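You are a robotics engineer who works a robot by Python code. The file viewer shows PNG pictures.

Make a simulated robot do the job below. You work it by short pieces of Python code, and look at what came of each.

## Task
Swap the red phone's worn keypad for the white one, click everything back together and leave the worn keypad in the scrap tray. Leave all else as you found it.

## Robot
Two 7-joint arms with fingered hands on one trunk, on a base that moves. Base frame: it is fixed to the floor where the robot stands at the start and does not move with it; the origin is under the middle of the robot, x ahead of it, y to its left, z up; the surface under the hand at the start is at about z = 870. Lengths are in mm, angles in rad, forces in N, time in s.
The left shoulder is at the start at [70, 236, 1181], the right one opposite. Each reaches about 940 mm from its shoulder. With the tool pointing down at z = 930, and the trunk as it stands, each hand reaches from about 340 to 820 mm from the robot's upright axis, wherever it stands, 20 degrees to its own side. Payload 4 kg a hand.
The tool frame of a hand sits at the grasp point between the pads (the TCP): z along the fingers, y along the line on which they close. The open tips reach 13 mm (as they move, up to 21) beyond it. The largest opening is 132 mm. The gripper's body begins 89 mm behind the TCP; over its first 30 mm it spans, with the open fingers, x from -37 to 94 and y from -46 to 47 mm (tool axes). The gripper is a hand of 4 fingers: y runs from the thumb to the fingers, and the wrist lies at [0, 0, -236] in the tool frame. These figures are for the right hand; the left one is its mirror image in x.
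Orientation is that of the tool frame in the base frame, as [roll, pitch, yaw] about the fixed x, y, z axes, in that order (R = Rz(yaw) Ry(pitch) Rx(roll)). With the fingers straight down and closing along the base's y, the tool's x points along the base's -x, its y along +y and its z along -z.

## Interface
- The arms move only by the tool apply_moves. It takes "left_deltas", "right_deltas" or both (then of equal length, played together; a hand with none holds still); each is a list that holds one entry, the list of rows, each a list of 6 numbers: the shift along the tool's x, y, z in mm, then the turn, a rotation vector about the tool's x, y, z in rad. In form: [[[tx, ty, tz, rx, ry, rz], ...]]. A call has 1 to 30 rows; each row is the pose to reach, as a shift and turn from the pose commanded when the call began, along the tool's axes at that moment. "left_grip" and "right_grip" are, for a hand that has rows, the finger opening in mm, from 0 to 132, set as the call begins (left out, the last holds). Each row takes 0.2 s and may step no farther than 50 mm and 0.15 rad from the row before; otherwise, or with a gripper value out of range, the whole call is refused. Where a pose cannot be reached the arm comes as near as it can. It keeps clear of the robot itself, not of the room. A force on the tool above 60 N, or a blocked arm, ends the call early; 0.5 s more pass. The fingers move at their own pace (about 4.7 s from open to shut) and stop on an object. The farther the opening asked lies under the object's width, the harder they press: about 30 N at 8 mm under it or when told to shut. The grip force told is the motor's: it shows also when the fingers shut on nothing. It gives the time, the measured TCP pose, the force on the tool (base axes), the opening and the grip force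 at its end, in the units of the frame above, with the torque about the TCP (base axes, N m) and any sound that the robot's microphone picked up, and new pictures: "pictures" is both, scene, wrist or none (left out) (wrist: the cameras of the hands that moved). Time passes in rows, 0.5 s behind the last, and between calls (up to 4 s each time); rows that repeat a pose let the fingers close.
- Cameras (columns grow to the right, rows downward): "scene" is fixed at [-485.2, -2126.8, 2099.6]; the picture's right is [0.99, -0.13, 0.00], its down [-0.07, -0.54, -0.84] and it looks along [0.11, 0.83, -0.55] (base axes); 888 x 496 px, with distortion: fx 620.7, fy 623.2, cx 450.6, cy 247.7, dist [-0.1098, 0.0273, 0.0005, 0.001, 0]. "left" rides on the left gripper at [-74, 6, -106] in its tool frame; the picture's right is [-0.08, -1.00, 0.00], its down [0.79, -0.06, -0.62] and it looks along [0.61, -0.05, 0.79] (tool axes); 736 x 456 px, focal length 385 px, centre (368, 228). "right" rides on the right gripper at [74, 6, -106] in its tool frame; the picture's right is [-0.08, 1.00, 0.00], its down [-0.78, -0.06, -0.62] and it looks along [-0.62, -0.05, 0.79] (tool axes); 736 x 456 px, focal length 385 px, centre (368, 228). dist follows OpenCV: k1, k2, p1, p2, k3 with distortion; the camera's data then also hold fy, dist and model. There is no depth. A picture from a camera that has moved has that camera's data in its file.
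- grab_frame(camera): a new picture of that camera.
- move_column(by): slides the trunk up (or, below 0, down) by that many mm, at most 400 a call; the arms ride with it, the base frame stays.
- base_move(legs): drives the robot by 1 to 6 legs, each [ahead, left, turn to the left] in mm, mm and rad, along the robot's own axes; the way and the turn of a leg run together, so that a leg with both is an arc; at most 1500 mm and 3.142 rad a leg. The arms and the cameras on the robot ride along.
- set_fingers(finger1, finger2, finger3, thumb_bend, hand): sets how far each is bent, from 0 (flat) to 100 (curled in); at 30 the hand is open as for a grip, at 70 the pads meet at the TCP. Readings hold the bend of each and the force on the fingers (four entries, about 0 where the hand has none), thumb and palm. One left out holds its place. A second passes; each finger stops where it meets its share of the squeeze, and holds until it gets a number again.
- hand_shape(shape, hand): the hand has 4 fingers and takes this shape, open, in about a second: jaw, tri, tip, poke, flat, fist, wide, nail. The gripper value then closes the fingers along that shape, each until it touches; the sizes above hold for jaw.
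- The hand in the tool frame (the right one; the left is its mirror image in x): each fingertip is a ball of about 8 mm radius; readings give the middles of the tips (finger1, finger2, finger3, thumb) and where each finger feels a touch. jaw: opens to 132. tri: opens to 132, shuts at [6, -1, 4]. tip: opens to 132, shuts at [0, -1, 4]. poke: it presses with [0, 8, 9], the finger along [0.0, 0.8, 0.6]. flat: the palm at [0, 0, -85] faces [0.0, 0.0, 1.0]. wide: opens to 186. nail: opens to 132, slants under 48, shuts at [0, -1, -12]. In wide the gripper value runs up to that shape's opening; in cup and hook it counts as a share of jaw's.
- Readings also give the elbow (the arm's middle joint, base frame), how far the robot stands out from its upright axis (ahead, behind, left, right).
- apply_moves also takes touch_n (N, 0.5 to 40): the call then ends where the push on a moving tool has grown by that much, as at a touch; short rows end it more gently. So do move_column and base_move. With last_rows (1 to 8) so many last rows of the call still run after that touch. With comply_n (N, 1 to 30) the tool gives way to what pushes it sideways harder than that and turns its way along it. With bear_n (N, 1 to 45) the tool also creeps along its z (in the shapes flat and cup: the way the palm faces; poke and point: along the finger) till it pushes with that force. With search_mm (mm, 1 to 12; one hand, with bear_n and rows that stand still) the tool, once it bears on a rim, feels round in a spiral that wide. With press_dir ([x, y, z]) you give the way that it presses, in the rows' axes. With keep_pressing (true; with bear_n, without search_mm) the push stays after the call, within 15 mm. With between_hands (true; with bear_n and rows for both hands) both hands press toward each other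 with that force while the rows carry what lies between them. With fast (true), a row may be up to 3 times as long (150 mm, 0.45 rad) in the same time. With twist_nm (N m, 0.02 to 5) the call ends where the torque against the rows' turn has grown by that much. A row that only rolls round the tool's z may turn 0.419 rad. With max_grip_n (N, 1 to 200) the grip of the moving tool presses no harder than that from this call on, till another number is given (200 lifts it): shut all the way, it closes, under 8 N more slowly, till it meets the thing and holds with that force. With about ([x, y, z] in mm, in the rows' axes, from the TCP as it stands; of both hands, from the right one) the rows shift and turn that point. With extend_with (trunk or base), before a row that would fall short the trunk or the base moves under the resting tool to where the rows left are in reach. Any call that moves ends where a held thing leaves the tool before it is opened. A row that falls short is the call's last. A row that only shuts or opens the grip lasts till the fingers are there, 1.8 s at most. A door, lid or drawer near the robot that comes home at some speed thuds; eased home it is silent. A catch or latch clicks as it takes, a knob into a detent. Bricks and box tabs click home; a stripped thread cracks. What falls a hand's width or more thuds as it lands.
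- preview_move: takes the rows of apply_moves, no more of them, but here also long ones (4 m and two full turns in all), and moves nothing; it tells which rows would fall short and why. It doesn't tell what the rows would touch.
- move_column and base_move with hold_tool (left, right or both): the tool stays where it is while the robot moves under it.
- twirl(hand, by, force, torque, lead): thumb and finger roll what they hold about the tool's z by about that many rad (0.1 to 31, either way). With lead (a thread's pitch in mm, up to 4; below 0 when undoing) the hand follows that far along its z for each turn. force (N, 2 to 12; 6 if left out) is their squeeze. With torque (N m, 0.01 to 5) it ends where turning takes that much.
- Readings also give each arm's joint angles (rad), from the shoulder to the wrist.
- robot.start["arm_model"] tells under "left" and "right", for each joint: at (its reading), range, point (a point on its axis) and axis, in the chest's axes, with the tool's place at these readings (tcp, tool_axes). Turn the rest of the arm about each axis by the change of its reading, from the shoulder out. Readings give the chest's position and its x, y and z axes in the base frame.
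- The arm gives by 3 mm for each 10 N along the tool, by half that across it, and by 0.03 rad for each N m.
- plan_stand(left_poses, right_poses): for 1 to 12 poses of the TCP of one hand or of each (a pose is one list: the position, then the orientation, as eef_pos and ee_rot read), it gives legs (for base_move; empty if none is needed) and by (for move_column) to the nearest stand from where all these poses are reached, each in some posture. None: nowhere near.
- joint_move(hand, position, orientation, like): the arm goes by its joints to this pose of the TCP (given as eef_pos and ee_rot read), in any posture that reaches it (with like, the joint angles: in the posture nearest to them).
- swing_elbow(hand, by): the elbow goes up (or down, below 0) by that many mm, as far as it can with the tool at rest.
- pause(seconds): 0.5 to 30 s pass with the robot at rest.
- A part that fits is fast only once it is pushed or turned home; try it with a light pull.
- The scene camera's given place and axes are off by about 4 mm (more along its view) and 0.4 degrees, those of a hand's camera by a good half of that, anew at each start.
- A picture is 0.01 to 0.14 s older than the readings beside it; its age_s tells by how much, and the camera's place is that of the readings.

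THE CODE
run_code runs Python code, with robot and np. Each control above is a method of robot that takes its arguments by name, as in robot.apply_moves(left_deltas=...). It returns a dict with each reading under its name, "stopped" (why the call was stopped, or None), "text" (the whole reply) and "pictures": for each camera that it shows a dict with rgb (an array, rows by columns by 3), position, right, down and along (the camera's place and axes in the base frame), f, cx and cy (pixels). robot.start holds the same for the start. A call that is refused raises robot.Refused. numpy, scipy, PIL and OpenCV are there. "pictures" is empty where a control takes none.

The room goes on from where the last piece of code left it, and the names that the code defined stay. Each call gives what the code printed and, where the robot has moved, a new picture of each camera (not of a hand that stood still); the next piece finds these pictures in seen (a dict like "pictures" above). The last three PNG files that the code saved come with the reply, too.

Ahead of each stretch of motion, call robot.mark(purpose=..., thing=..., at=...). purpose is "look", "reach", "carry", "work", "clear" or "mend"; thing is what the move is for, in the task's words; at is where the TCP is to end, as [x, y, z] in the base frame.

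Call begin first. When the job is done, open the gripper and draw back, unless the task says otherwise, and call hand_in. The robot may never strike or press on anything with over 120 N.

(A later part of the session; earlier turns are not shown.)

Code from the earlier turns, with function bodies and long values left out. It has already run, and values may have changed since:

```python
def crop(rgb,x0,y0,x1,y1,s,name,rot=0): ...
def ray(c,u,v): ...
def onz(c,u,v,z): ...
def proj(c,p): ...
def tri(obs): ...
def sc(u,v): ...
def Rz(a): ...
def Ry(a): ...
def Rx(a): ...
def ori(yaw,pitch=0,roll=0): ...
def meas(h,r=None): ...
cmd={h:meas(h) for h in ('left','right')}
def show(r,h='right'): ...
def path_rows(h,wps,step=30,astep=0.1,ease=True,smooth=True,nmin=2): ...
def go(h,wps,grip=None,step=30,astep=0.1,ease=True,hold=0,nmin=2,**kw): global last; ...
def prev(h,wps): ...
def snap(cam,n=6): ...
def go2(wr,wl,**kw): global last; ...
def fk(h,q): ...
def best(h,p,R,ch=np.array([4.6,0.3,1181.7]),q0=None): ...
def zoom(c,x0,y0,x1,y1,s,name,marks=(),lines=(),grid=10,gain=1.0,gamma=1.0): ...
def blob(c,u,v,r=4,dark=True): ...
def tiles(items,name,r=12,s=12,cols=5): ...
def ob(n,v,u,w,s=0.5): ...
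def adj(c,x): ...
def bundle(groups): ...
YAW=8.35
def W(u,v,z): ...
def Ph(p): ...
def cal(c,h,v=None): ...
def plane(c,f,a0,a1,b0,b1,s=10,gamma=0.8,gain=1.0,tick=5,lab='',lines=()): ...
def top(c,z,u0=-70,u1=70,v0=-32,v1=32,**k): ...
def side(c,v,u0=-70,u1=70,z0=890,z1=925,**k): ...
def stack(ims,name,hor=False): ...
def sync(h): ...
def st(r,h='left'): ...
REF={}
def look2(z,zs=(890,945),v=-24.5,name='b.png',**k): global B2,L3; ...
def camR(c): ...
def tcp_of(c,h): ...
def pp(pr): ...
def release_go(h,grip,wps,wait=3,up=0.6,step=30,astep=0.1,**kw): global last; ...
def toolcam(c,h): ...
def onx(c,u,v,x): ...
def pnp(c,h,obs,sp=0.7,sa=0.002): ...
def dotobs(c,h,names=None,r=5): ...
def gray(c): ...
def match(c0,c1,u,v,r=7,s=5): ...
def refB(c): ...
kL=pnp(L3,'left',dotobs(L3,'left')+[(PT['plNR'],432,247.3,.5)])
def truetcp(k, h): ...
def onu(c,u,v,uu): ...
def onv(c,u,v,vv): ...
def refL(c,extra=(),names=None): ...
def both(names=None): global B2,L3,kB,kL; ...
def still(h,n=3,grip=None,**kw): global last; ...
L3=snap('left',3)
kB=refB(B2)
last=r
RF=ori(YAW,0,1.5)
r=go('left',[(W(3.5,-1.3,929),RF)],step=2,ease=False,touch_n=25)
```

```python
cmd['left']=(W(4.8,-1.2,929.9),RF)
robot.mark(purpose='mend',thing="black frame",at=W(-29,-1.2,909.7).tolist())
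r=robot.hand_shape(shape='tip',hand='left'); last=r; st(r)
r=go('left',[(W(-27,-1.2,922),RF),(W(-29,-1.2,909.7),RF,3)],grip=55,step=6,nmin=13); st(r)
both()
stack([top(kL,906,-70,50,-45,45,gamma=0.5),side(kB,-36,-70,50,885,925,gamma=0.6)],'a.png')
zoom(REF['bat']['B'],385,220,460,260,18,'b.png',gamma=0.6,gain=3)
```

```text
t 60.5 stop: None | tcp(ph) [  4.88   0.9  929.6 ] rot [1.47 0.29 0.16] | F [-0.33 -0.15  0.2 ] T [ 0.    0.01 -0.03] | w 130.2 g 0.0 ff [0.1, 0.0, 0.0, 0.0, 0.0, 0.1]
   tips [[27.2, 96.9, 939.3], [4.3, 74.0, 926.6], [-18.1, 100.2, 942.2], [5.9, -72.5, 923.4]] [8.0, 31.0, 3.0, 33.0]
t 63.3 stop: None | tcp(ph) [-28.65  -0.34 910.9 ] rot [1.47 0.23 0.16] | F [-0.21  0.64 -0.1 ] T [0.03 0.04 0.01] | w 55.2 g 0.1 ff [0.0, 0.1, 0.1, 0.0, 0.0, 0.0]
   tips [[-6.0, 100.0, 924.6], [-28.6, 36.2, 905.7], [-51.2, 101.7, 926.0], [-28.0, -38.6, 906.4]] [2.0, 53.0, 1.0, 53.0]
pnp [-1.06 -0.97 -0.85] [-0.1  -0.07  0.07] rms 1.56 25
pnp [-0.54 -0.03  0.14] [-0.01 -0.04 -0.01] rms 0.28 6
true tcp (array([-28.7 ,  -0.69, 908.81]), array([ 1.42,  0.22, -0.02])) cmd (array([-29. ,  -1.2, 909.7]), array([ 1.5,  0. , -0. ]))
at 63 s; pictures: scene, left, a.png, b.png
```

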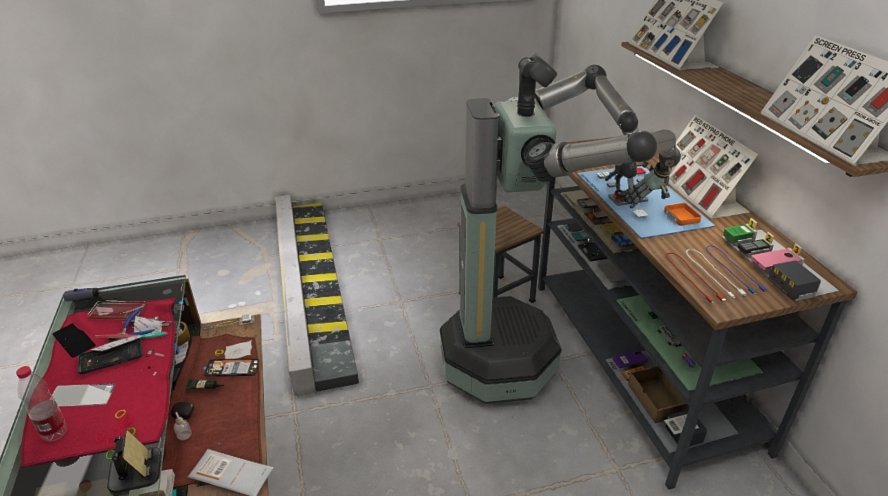

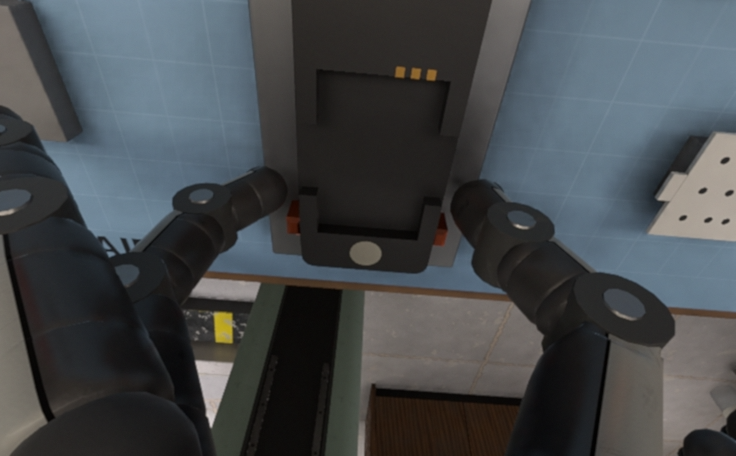

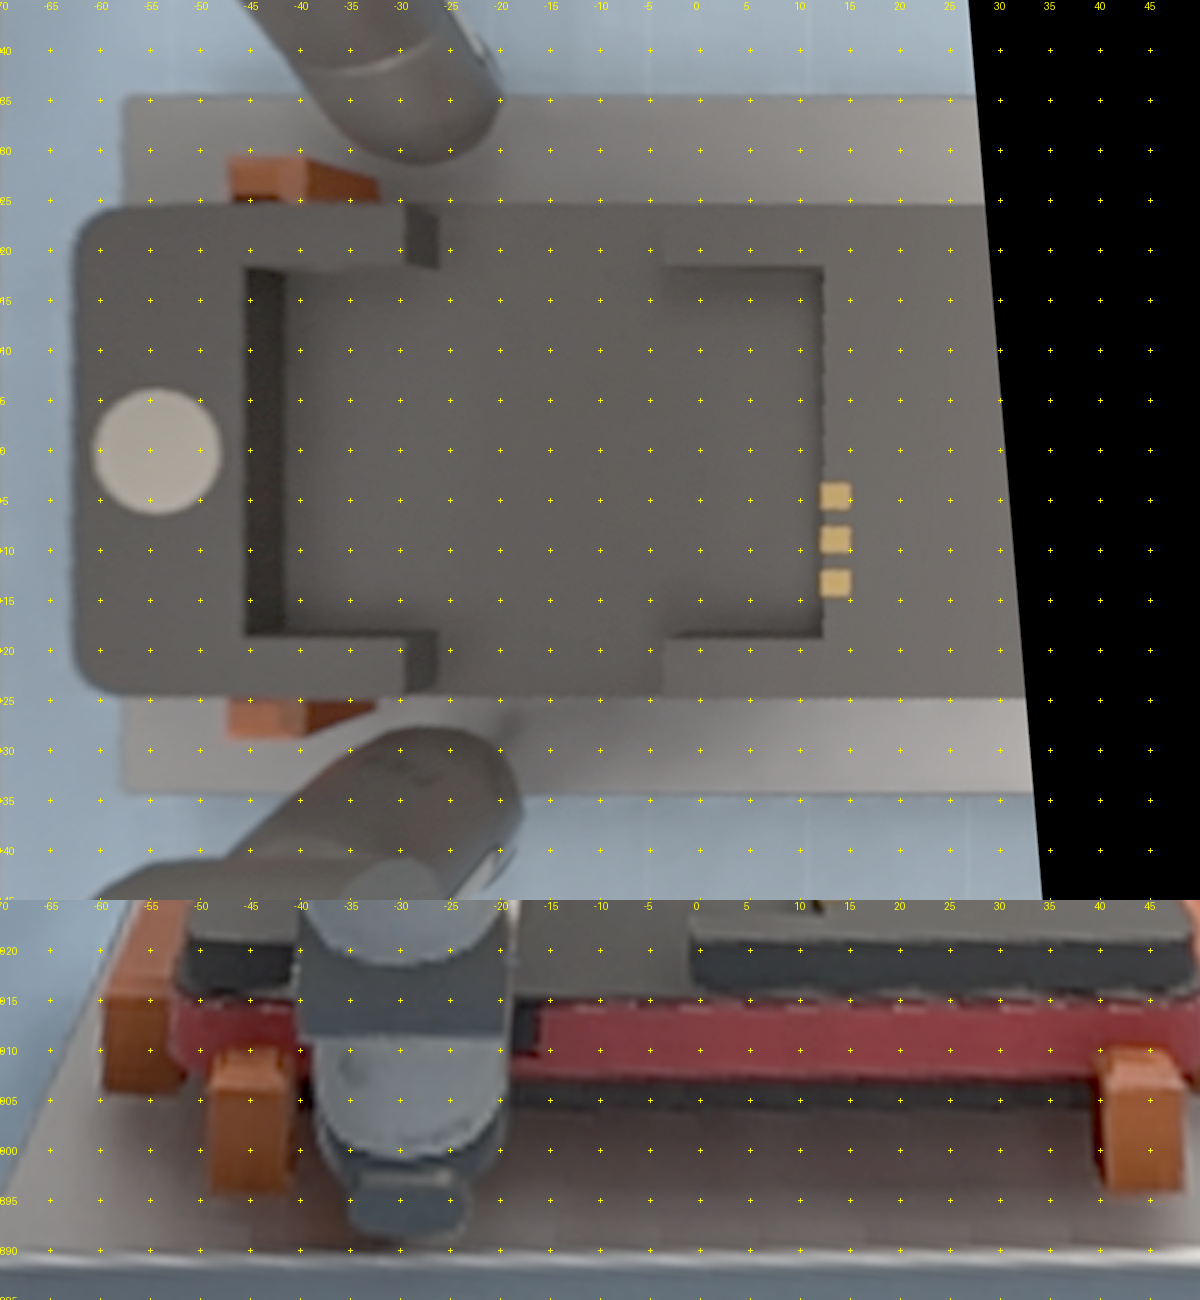

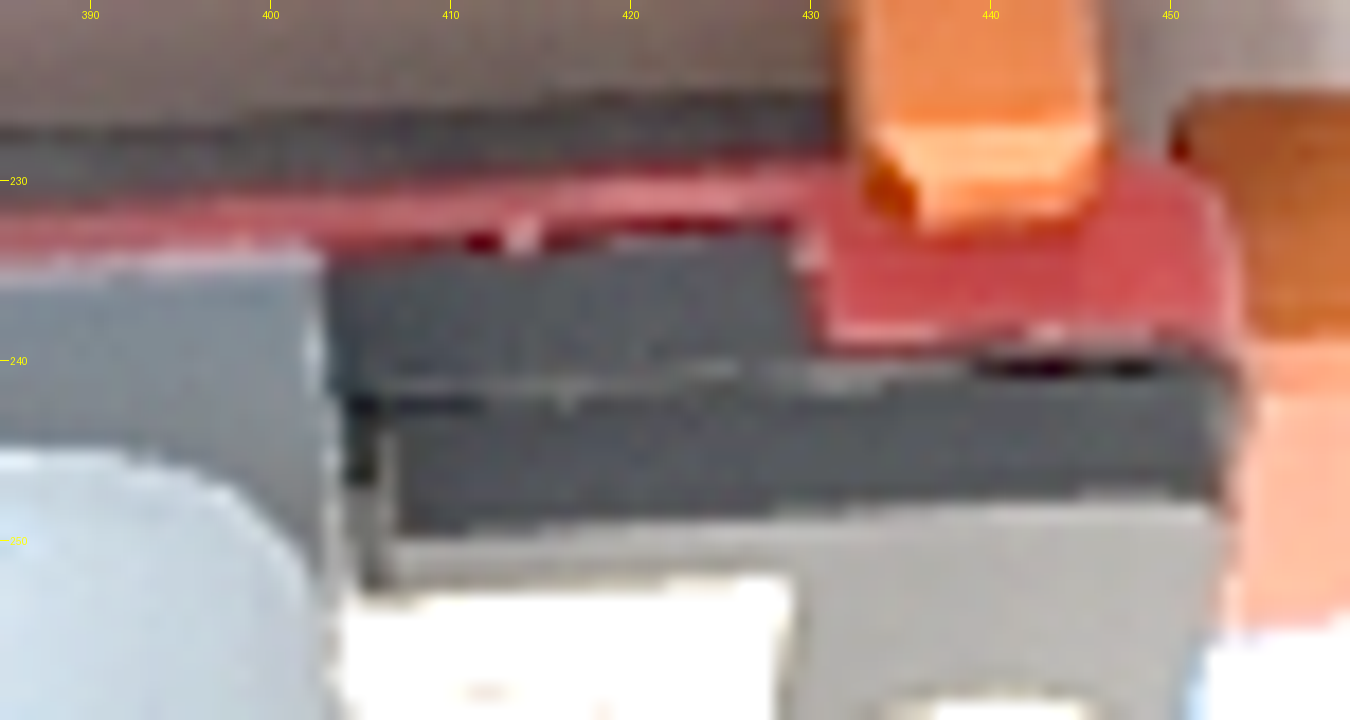

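```python
r=go('left',[(W(-28.6,-1.3,910.2),RF)],grip=36,max_grip_n=200,hold=3); st(r)
both(['dF0','dM0','dM1','dN0','dN1','dN2'])
stack([top(kL,906,-70,50,-45,45,gamma=0.5),side(kB,-24,-70,50,885,925,gamma=0.6)],'a.png')
```

```text
t 65.4 stop: None | tcp(ph) [-28.68  -0.54 910.4 ] rot [1.47 0.29 0.16] | F [-0.4  -2.06 -0.4 ] T [ 0.03  0.02 -0.03] | w 42.2 g 23.6 ff [0.0, 22.2, 0.0, 0.1, 23.7, 0.0]
   tips [[-6.2, 83.9, 910.8], [-29.0, 27.6, 906.2], [-51.8, 81.8, 911.0], [-29.2, -31.4, 906.4]] [21.0, 58.0, 21.0, 57.0]
   + left_mean force [-0.27, -1.57, 0.22]
   + left_touch [None, [-0.5, 23.9, 4.2], None, [-0.4, -23.7, 2.9]]
   + right_mean force [0.15, -0.1, -0.05]
pnp [-1.31 -0.74 -1.02] [-0.03 -0.03  0.14] rms 1.04 22
pnp [-0.47 -0.08  0.17] [ 0.   -0.05  0.  ] rms 0.28 5
true tcp (array([-28.73,  -0.92, 908.25]), array([ 1.46,  0.23, -0.07])) cmd (array([-28.6,  -1.3, 910.2]), array([ 1.5,  0. , -0. ]))
at 65 s; pictures: scene, left, a.png
```

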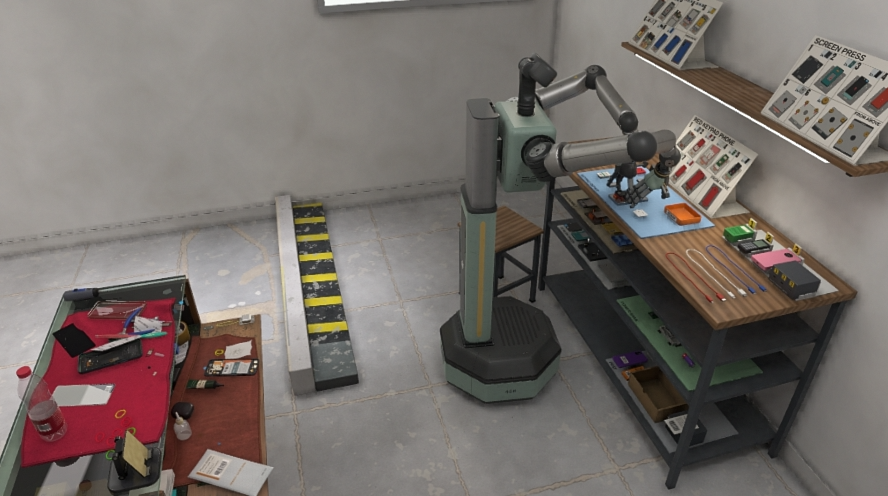

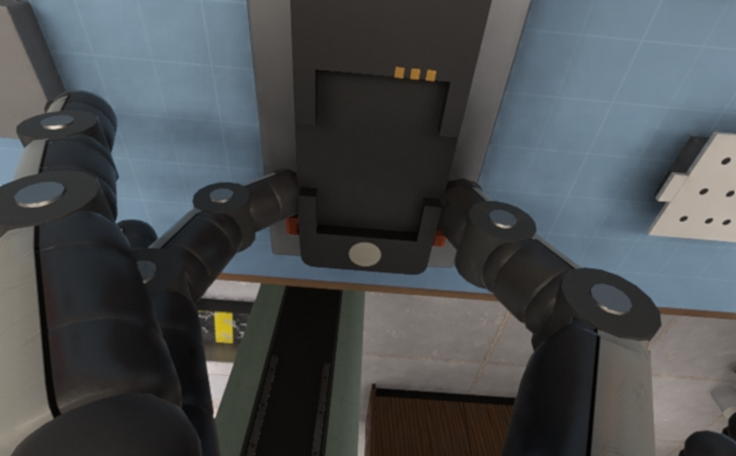

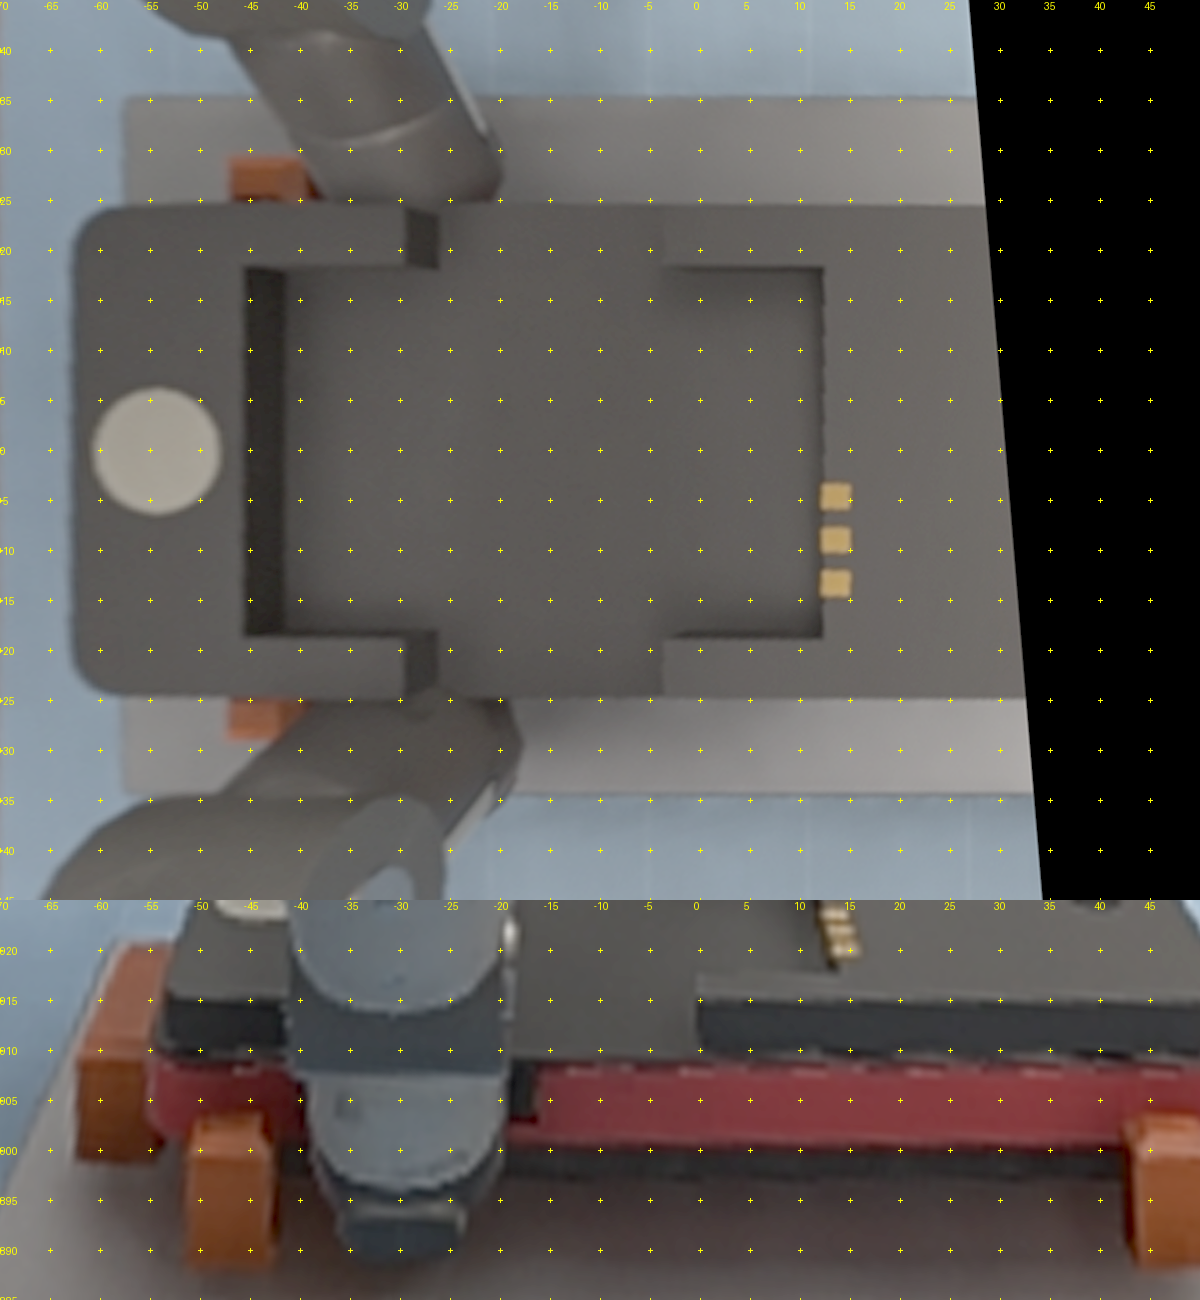

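```python
REF['frame']=dict(L=kL,B=kB,r=last,pose=truetcp(kL,'left'),cmd=cmd['left'])
robot.mark(purpose='work',thing="black frame",at=W(-28.6,-1.5,923).tolist())
r=go('left',[(W(-28.6,-1.5,923),RF)],step=2,ease=False,touch_n=25); st(r)
both(['dF0','dM0','dM1','dN0','dN1','dN2'])
stack([top(kL,927,-70,50,-45,45,gamma=0.5),side(kB,-24,-65,65,890,945,gamma=0.6)],'a.png')
```

```text
t 67.2 stop: None | tcp(ph) [-28.86   0.29 922.8 ] rot [1.47 0.23 0.16] | F [-0.29  0.75  0.4 ] T [ 0.01 -0.    0.01] | w 42.4 g 22.2 ff [0.0, 21.8, 0.0, 0.0, 21.6, 0.0]
   tips [[-6.3, 78.6, 921.2], [-29.2, 28.4, 918.6], [-52.3, 78.4, 920.7], [-29.4, -30.5, 918.8]] [26.0, 58.0, 26.0, 57.0]
   + left_touch [None, [0.5, 24.8, 4.8], None, [0.2, -24.4, 3.1]]
   + heard pop
pnp [-1.23 -0.93 -1.  ] [-0.09 -0.05  0.08] rms 1.69 23
pnp [ 0.42  0.45 -0.43] [-0.04  0.07  0.02] rms 0.3 6
true tcp (array([-28.58,   0.02, 921.8 ]), array([ 1.43,  0.21, -0.07])) cmd (array([-28.6,  -1.5, 923. ]), array([ 1.5,  0. , -0. ]))
at 67 s; pictures: scene, left, a.png
```

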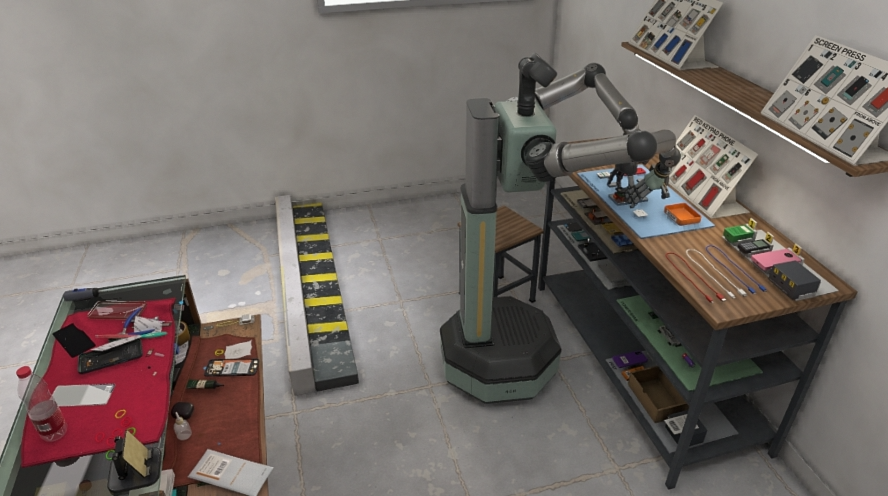

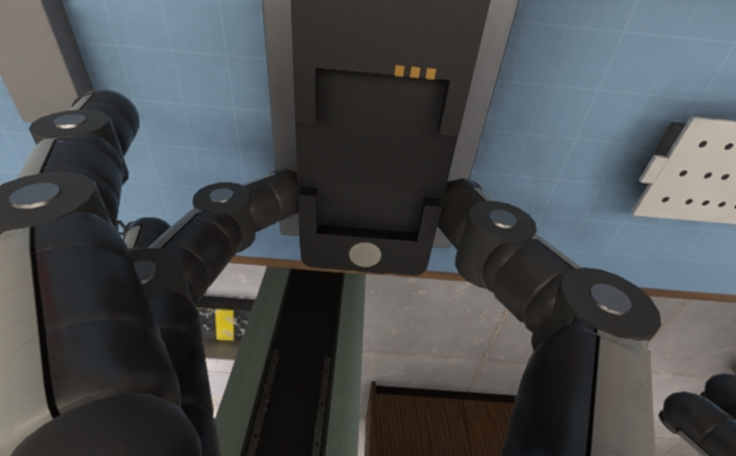

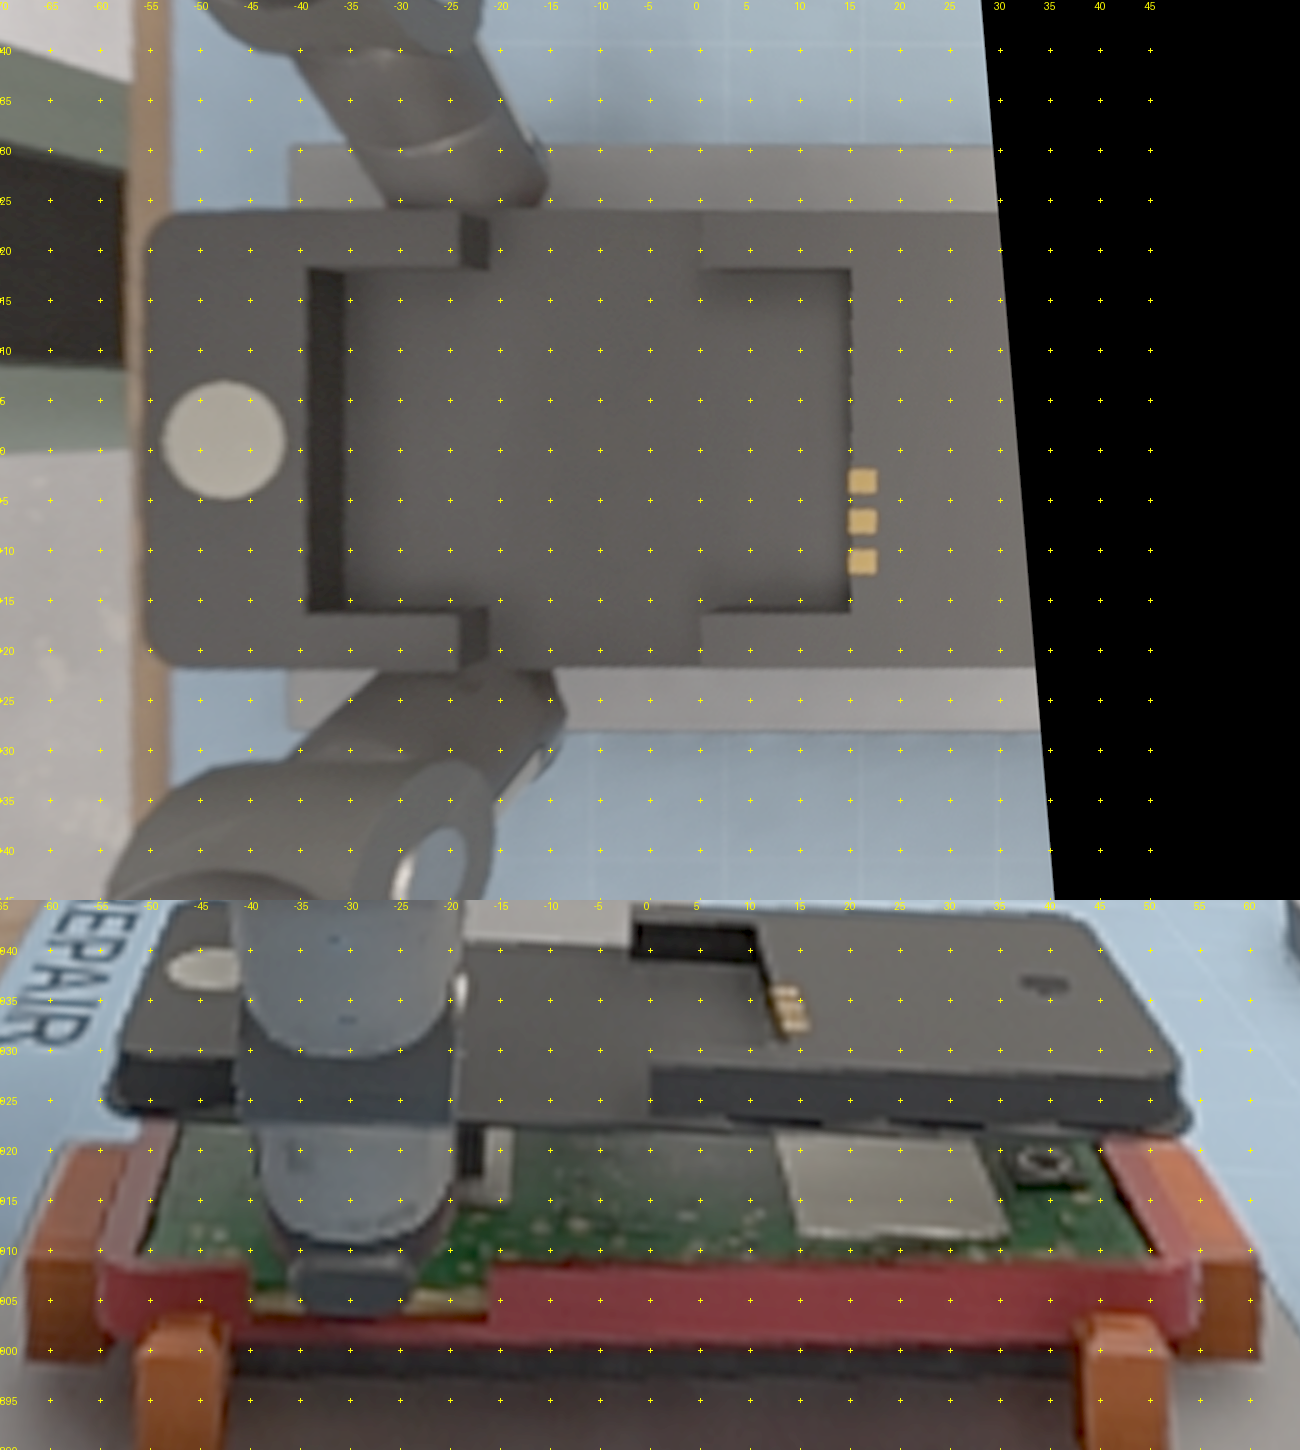

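```python
RF2=ori(YAW+22,1.0,1.5)
robot.mark(purpose='carry',thing="black frame",at=W(-38,113.5,891).tolist())
r=go('left',[(W(-29,6,930),RF,10),(W(-36,100,922),RF2),(W(-38,113.5,910),RF2,12),(W(-38,113.5,898),RF2,7)],step=22); st(r)
r=go('left',[(W(-38,113.5,888),RF2)],step=1.2,ease=False,touch_n=2); st(r)
B2=snap('right',3);L3=snap('left',3);kB=refB(B2)
top(cal(L3,'left'),895,-90,50,70,230,s=7,gamma=0.7,tick=10).save('a.png')
stack([top(kB,905,gamma=0.6),side(kB,-22,gamma=0.6)],'b.png')
zoom(B2,280,200,480,330,7,'c.png',gamma=0.7)
```

```text
t 69.8 stop: None | tcp(ph) [-38.52 114.21 897.1 ] rot [ 1.95 -0.5  22.06] | F [-0.49  0.78 -1.  ] T [-0.03 -0.01  0.01] | w 42.4 g 22.6 ff [0.0, 21.5, 0.0, 0.0, 21.5, 0.0]
   tips [[-46.8, 195.3, 896.4], [-49.2, 140.2, 893.1], [-89.4, 178.0, 895.0], [-27.5, 85.5, 892.9]] [26.0, 58.0, 26.0, 57.0]
   + left_touch [None, [-0.3, 24.5, 4.8], None, [0.7, -23.5, 3.3]]
t 71.5 stop: stopped in row 6 (left hand): the force on the tool changed by as much as was asked; the commanded pose now lies on the row's line, as far along as the tool got | tcp(ph) [-38.49 115.11 893.3 ] rot [ 1.96 -0.56 22.01] | F [1.31 1.32 1.4 ] T [-0.06 -0.03  0.  ] | w 42.4 g 22.9 ff [0.0, 22.0, 0.1, 0.1, 23.9, 0.0]
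   tips [[-46.7, 196.2, 892.6], [-49.2, 141.2, 889.3], [-89.3, 178.9, 891.2], [-27.5, 86.4, 889.1]] [26.0, 58.0, 26.0, 57.0]
   + left_touch [None, [0.1, 23.6, 5.1], None, [0.2, -25.5, 4.1]]
   + stopped in row 6 (left hand) the force on the tool changed by as much as was asked; the commanded pose now lies on the row's line, as far along as the tool got
pnp [-2.82 -0.6  -1.62] [0.03 0.06 0.01] rms 0.63 21
at 72 s; pictures: scene, left, a.png, b.png, c.png
```

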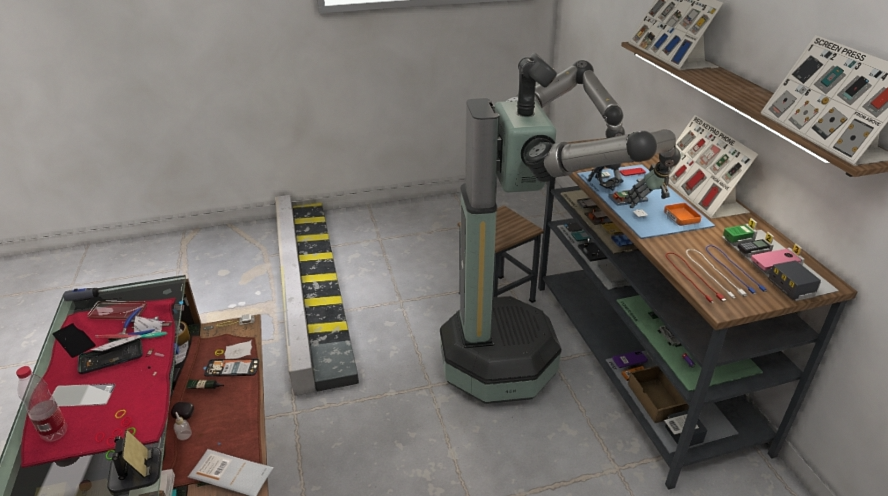

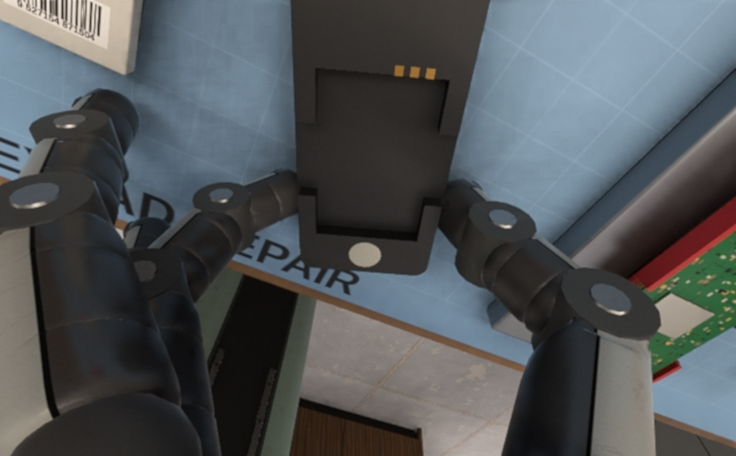

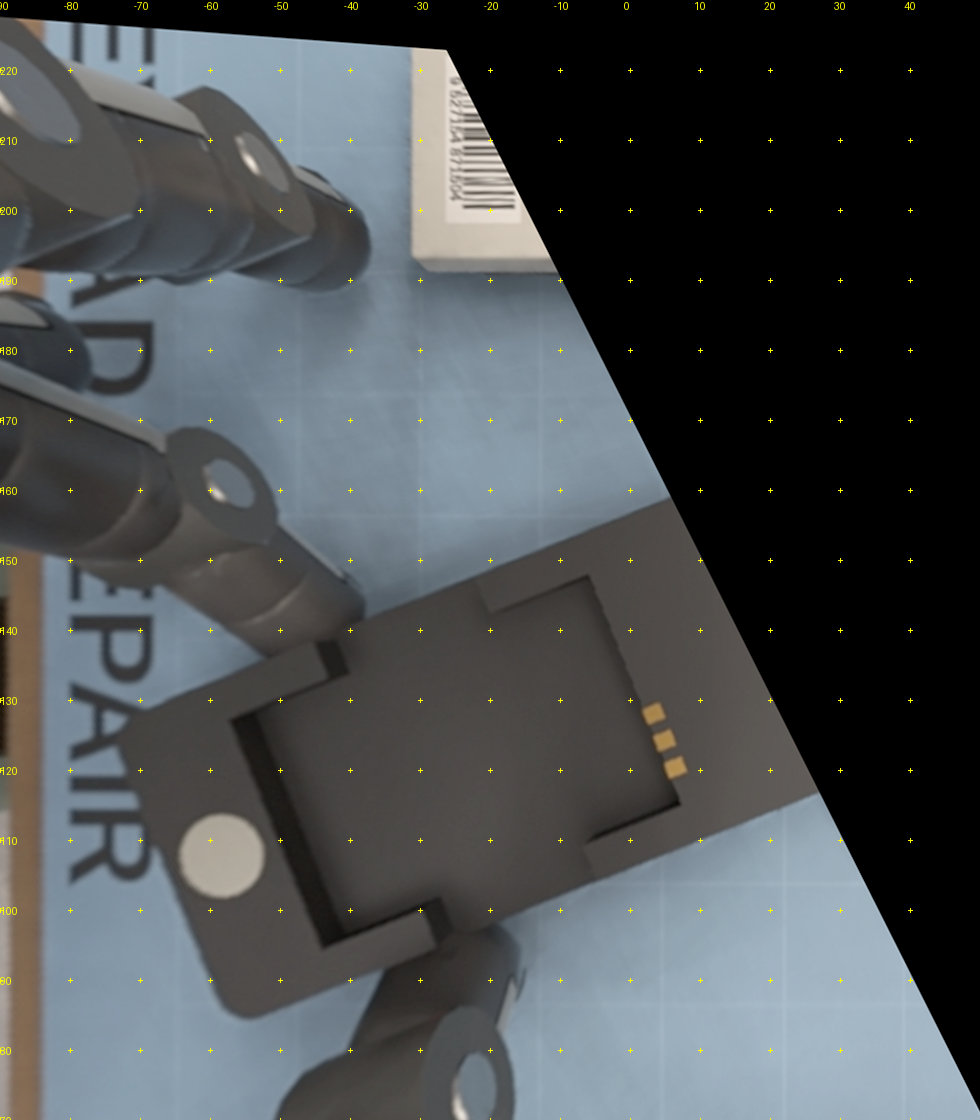

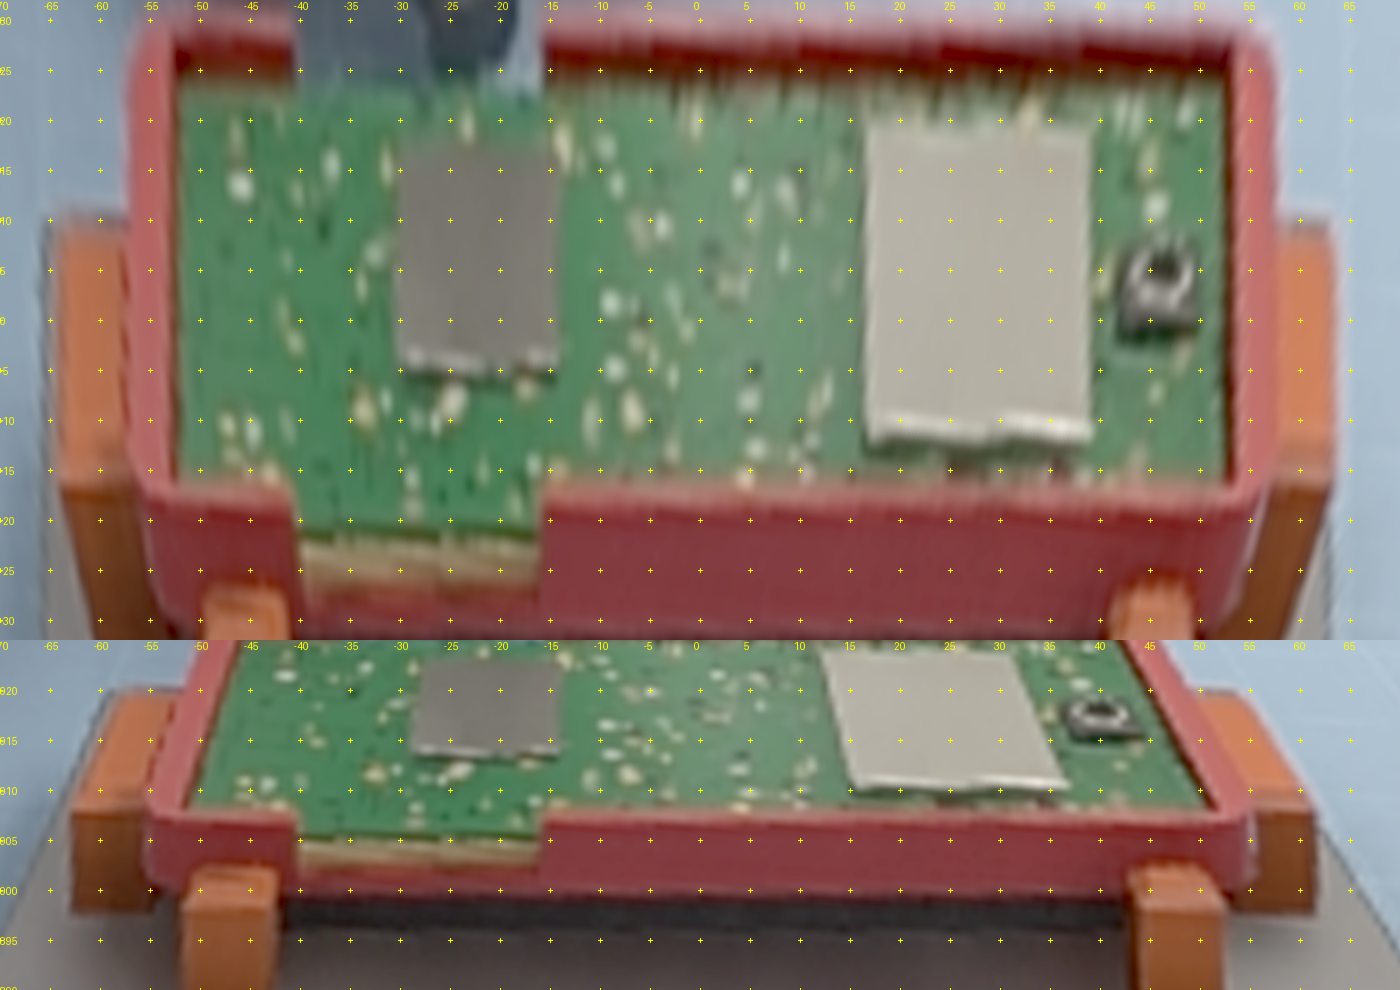

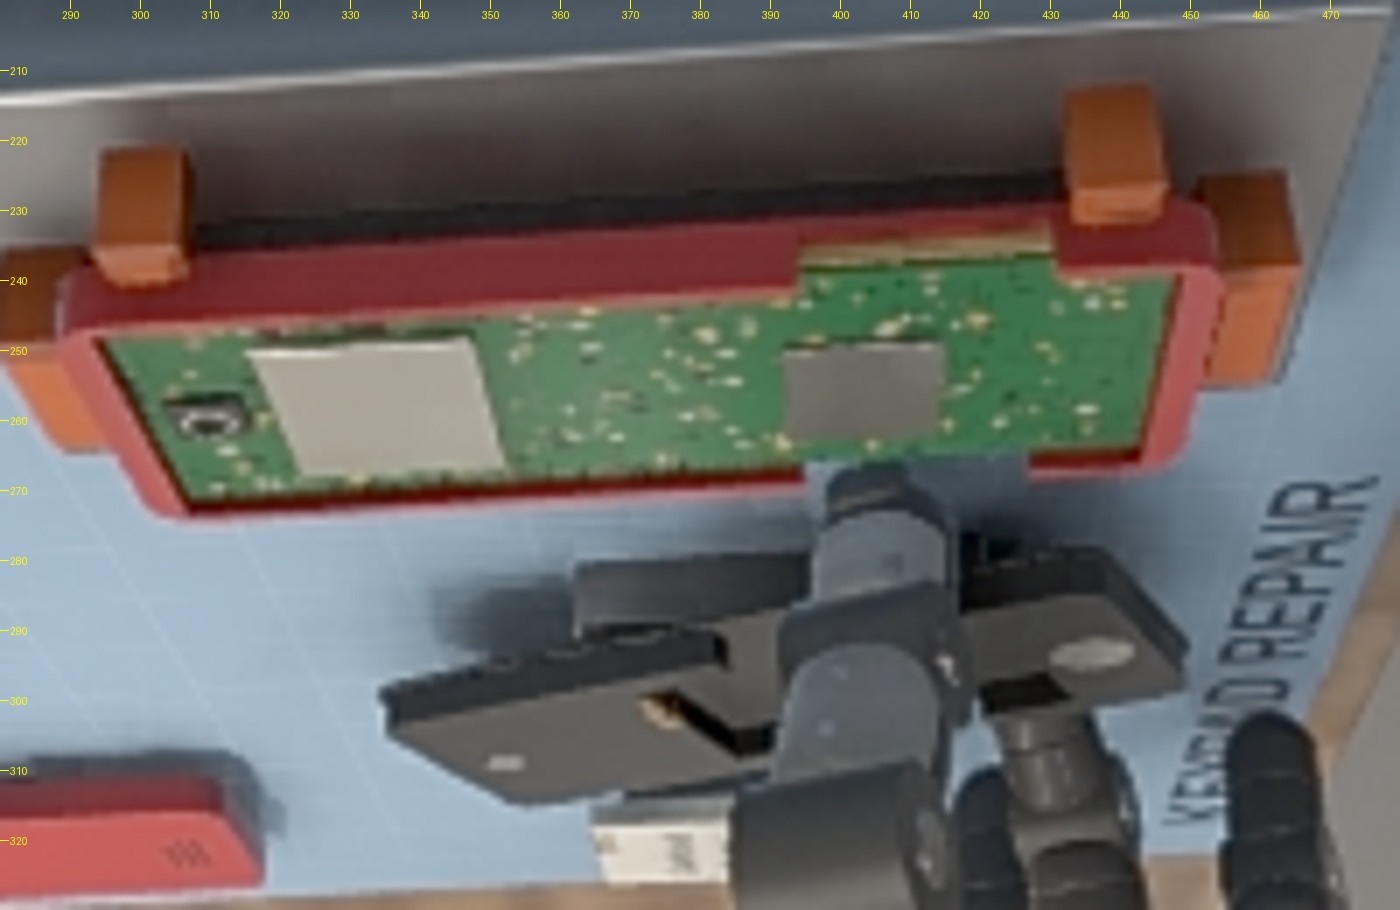

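```python
Bboard=kB
cmd['left']=(W(-38,113.5,893),RF2)
RF=ori(YAW,0,1.8)
robot.mark(purpose='clear',thing="black frame",at=W(-30,105,935).tolist())
r=release_go('left',56,[(W(-38,113.5,915),RF2,10),(W(-30,105,935),ori(YAW+18,0,1.5),15)],wait=4,up=0.8); st(r)
Lfr=snap('left',3)
robot.mark(purpose='reach',thing="circuit board",at=W(-28.6,-1.3,922).tolist())
r=go('left',[(W(-28.6,12,938),RF),(W(-28.6,-1.3,930),RF,12),(W(-28.6,-1.3,922),RF,8)],grip=50,step=25); st(r)
both(['dF0','dM0','dM1','dN0','dN1','dN2'])
stack([top(kL,905.5,-65,35,-35,35,s=12,gamma=0.6),side(kB,-21.5,-55,-5,895,915,s=24,gamma=0.6)],'a.png')
top(cal(Lfr,'left'),894.2,-90,50,70,200,s=7,gamma=0.7,tick=10).save('b.png')
```

```text
t 74.6 stop: None | tcp(ph) [-30.31 105.42 936.9 ] rot [ 1.54  0.42 18.04] | F [-0.06 -0.4   0.6 ] T [ 0.02 -0.01  0.01] | w 55.9 g 0.1 ff [0.0, 0.0, 0.0, 0.0, 0.0, 0.0]
   tips [[-39.9, 209.1, 951.8], [-41.7, 139.9, 933.1], [-83.8, 193.5, 950.2], [-18.6, 69.6, 933.0]] [1.0, 53.0, 2.0, 53.0]
t 76.7 stop: None | tcp(ph) [-27.95   1.68 921.5 ] rot [ 1.81 -0.11  0.17] | F [0.52 0.13 0.1 ] T [ 0.02 -0.01  0.04] | w 50.0 g 0.1 ff [0.0, 0.0, 0.1, 0.0, 0.0, 0.0]
   tips [[-5.4, 102.6, 935.7], [-28.2, 33.3, 918.1], [-51.8, 100.6, 934.4], [-27.4, -33.1, 917.6]] [2.0, 55.0, 4.0, 55.0]
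pnp [-0.29 -0.89 -2.23] [-0.05 -0.01 -0.01] rms 1.5 24
pnp [ 0.03 -0.11 -0.43] [0.03 0.01 0.02] rms 0.31 6
true tcp (array([-28.14,   0.14, 920.73]), array([1.84, 0.12, 0.07])) cmd (array([-28.6,  -1.3, 922. ]), array([1.8, 0. , 0. ]))
at 77 s; pictures: scene, left, a.png, b.png
```

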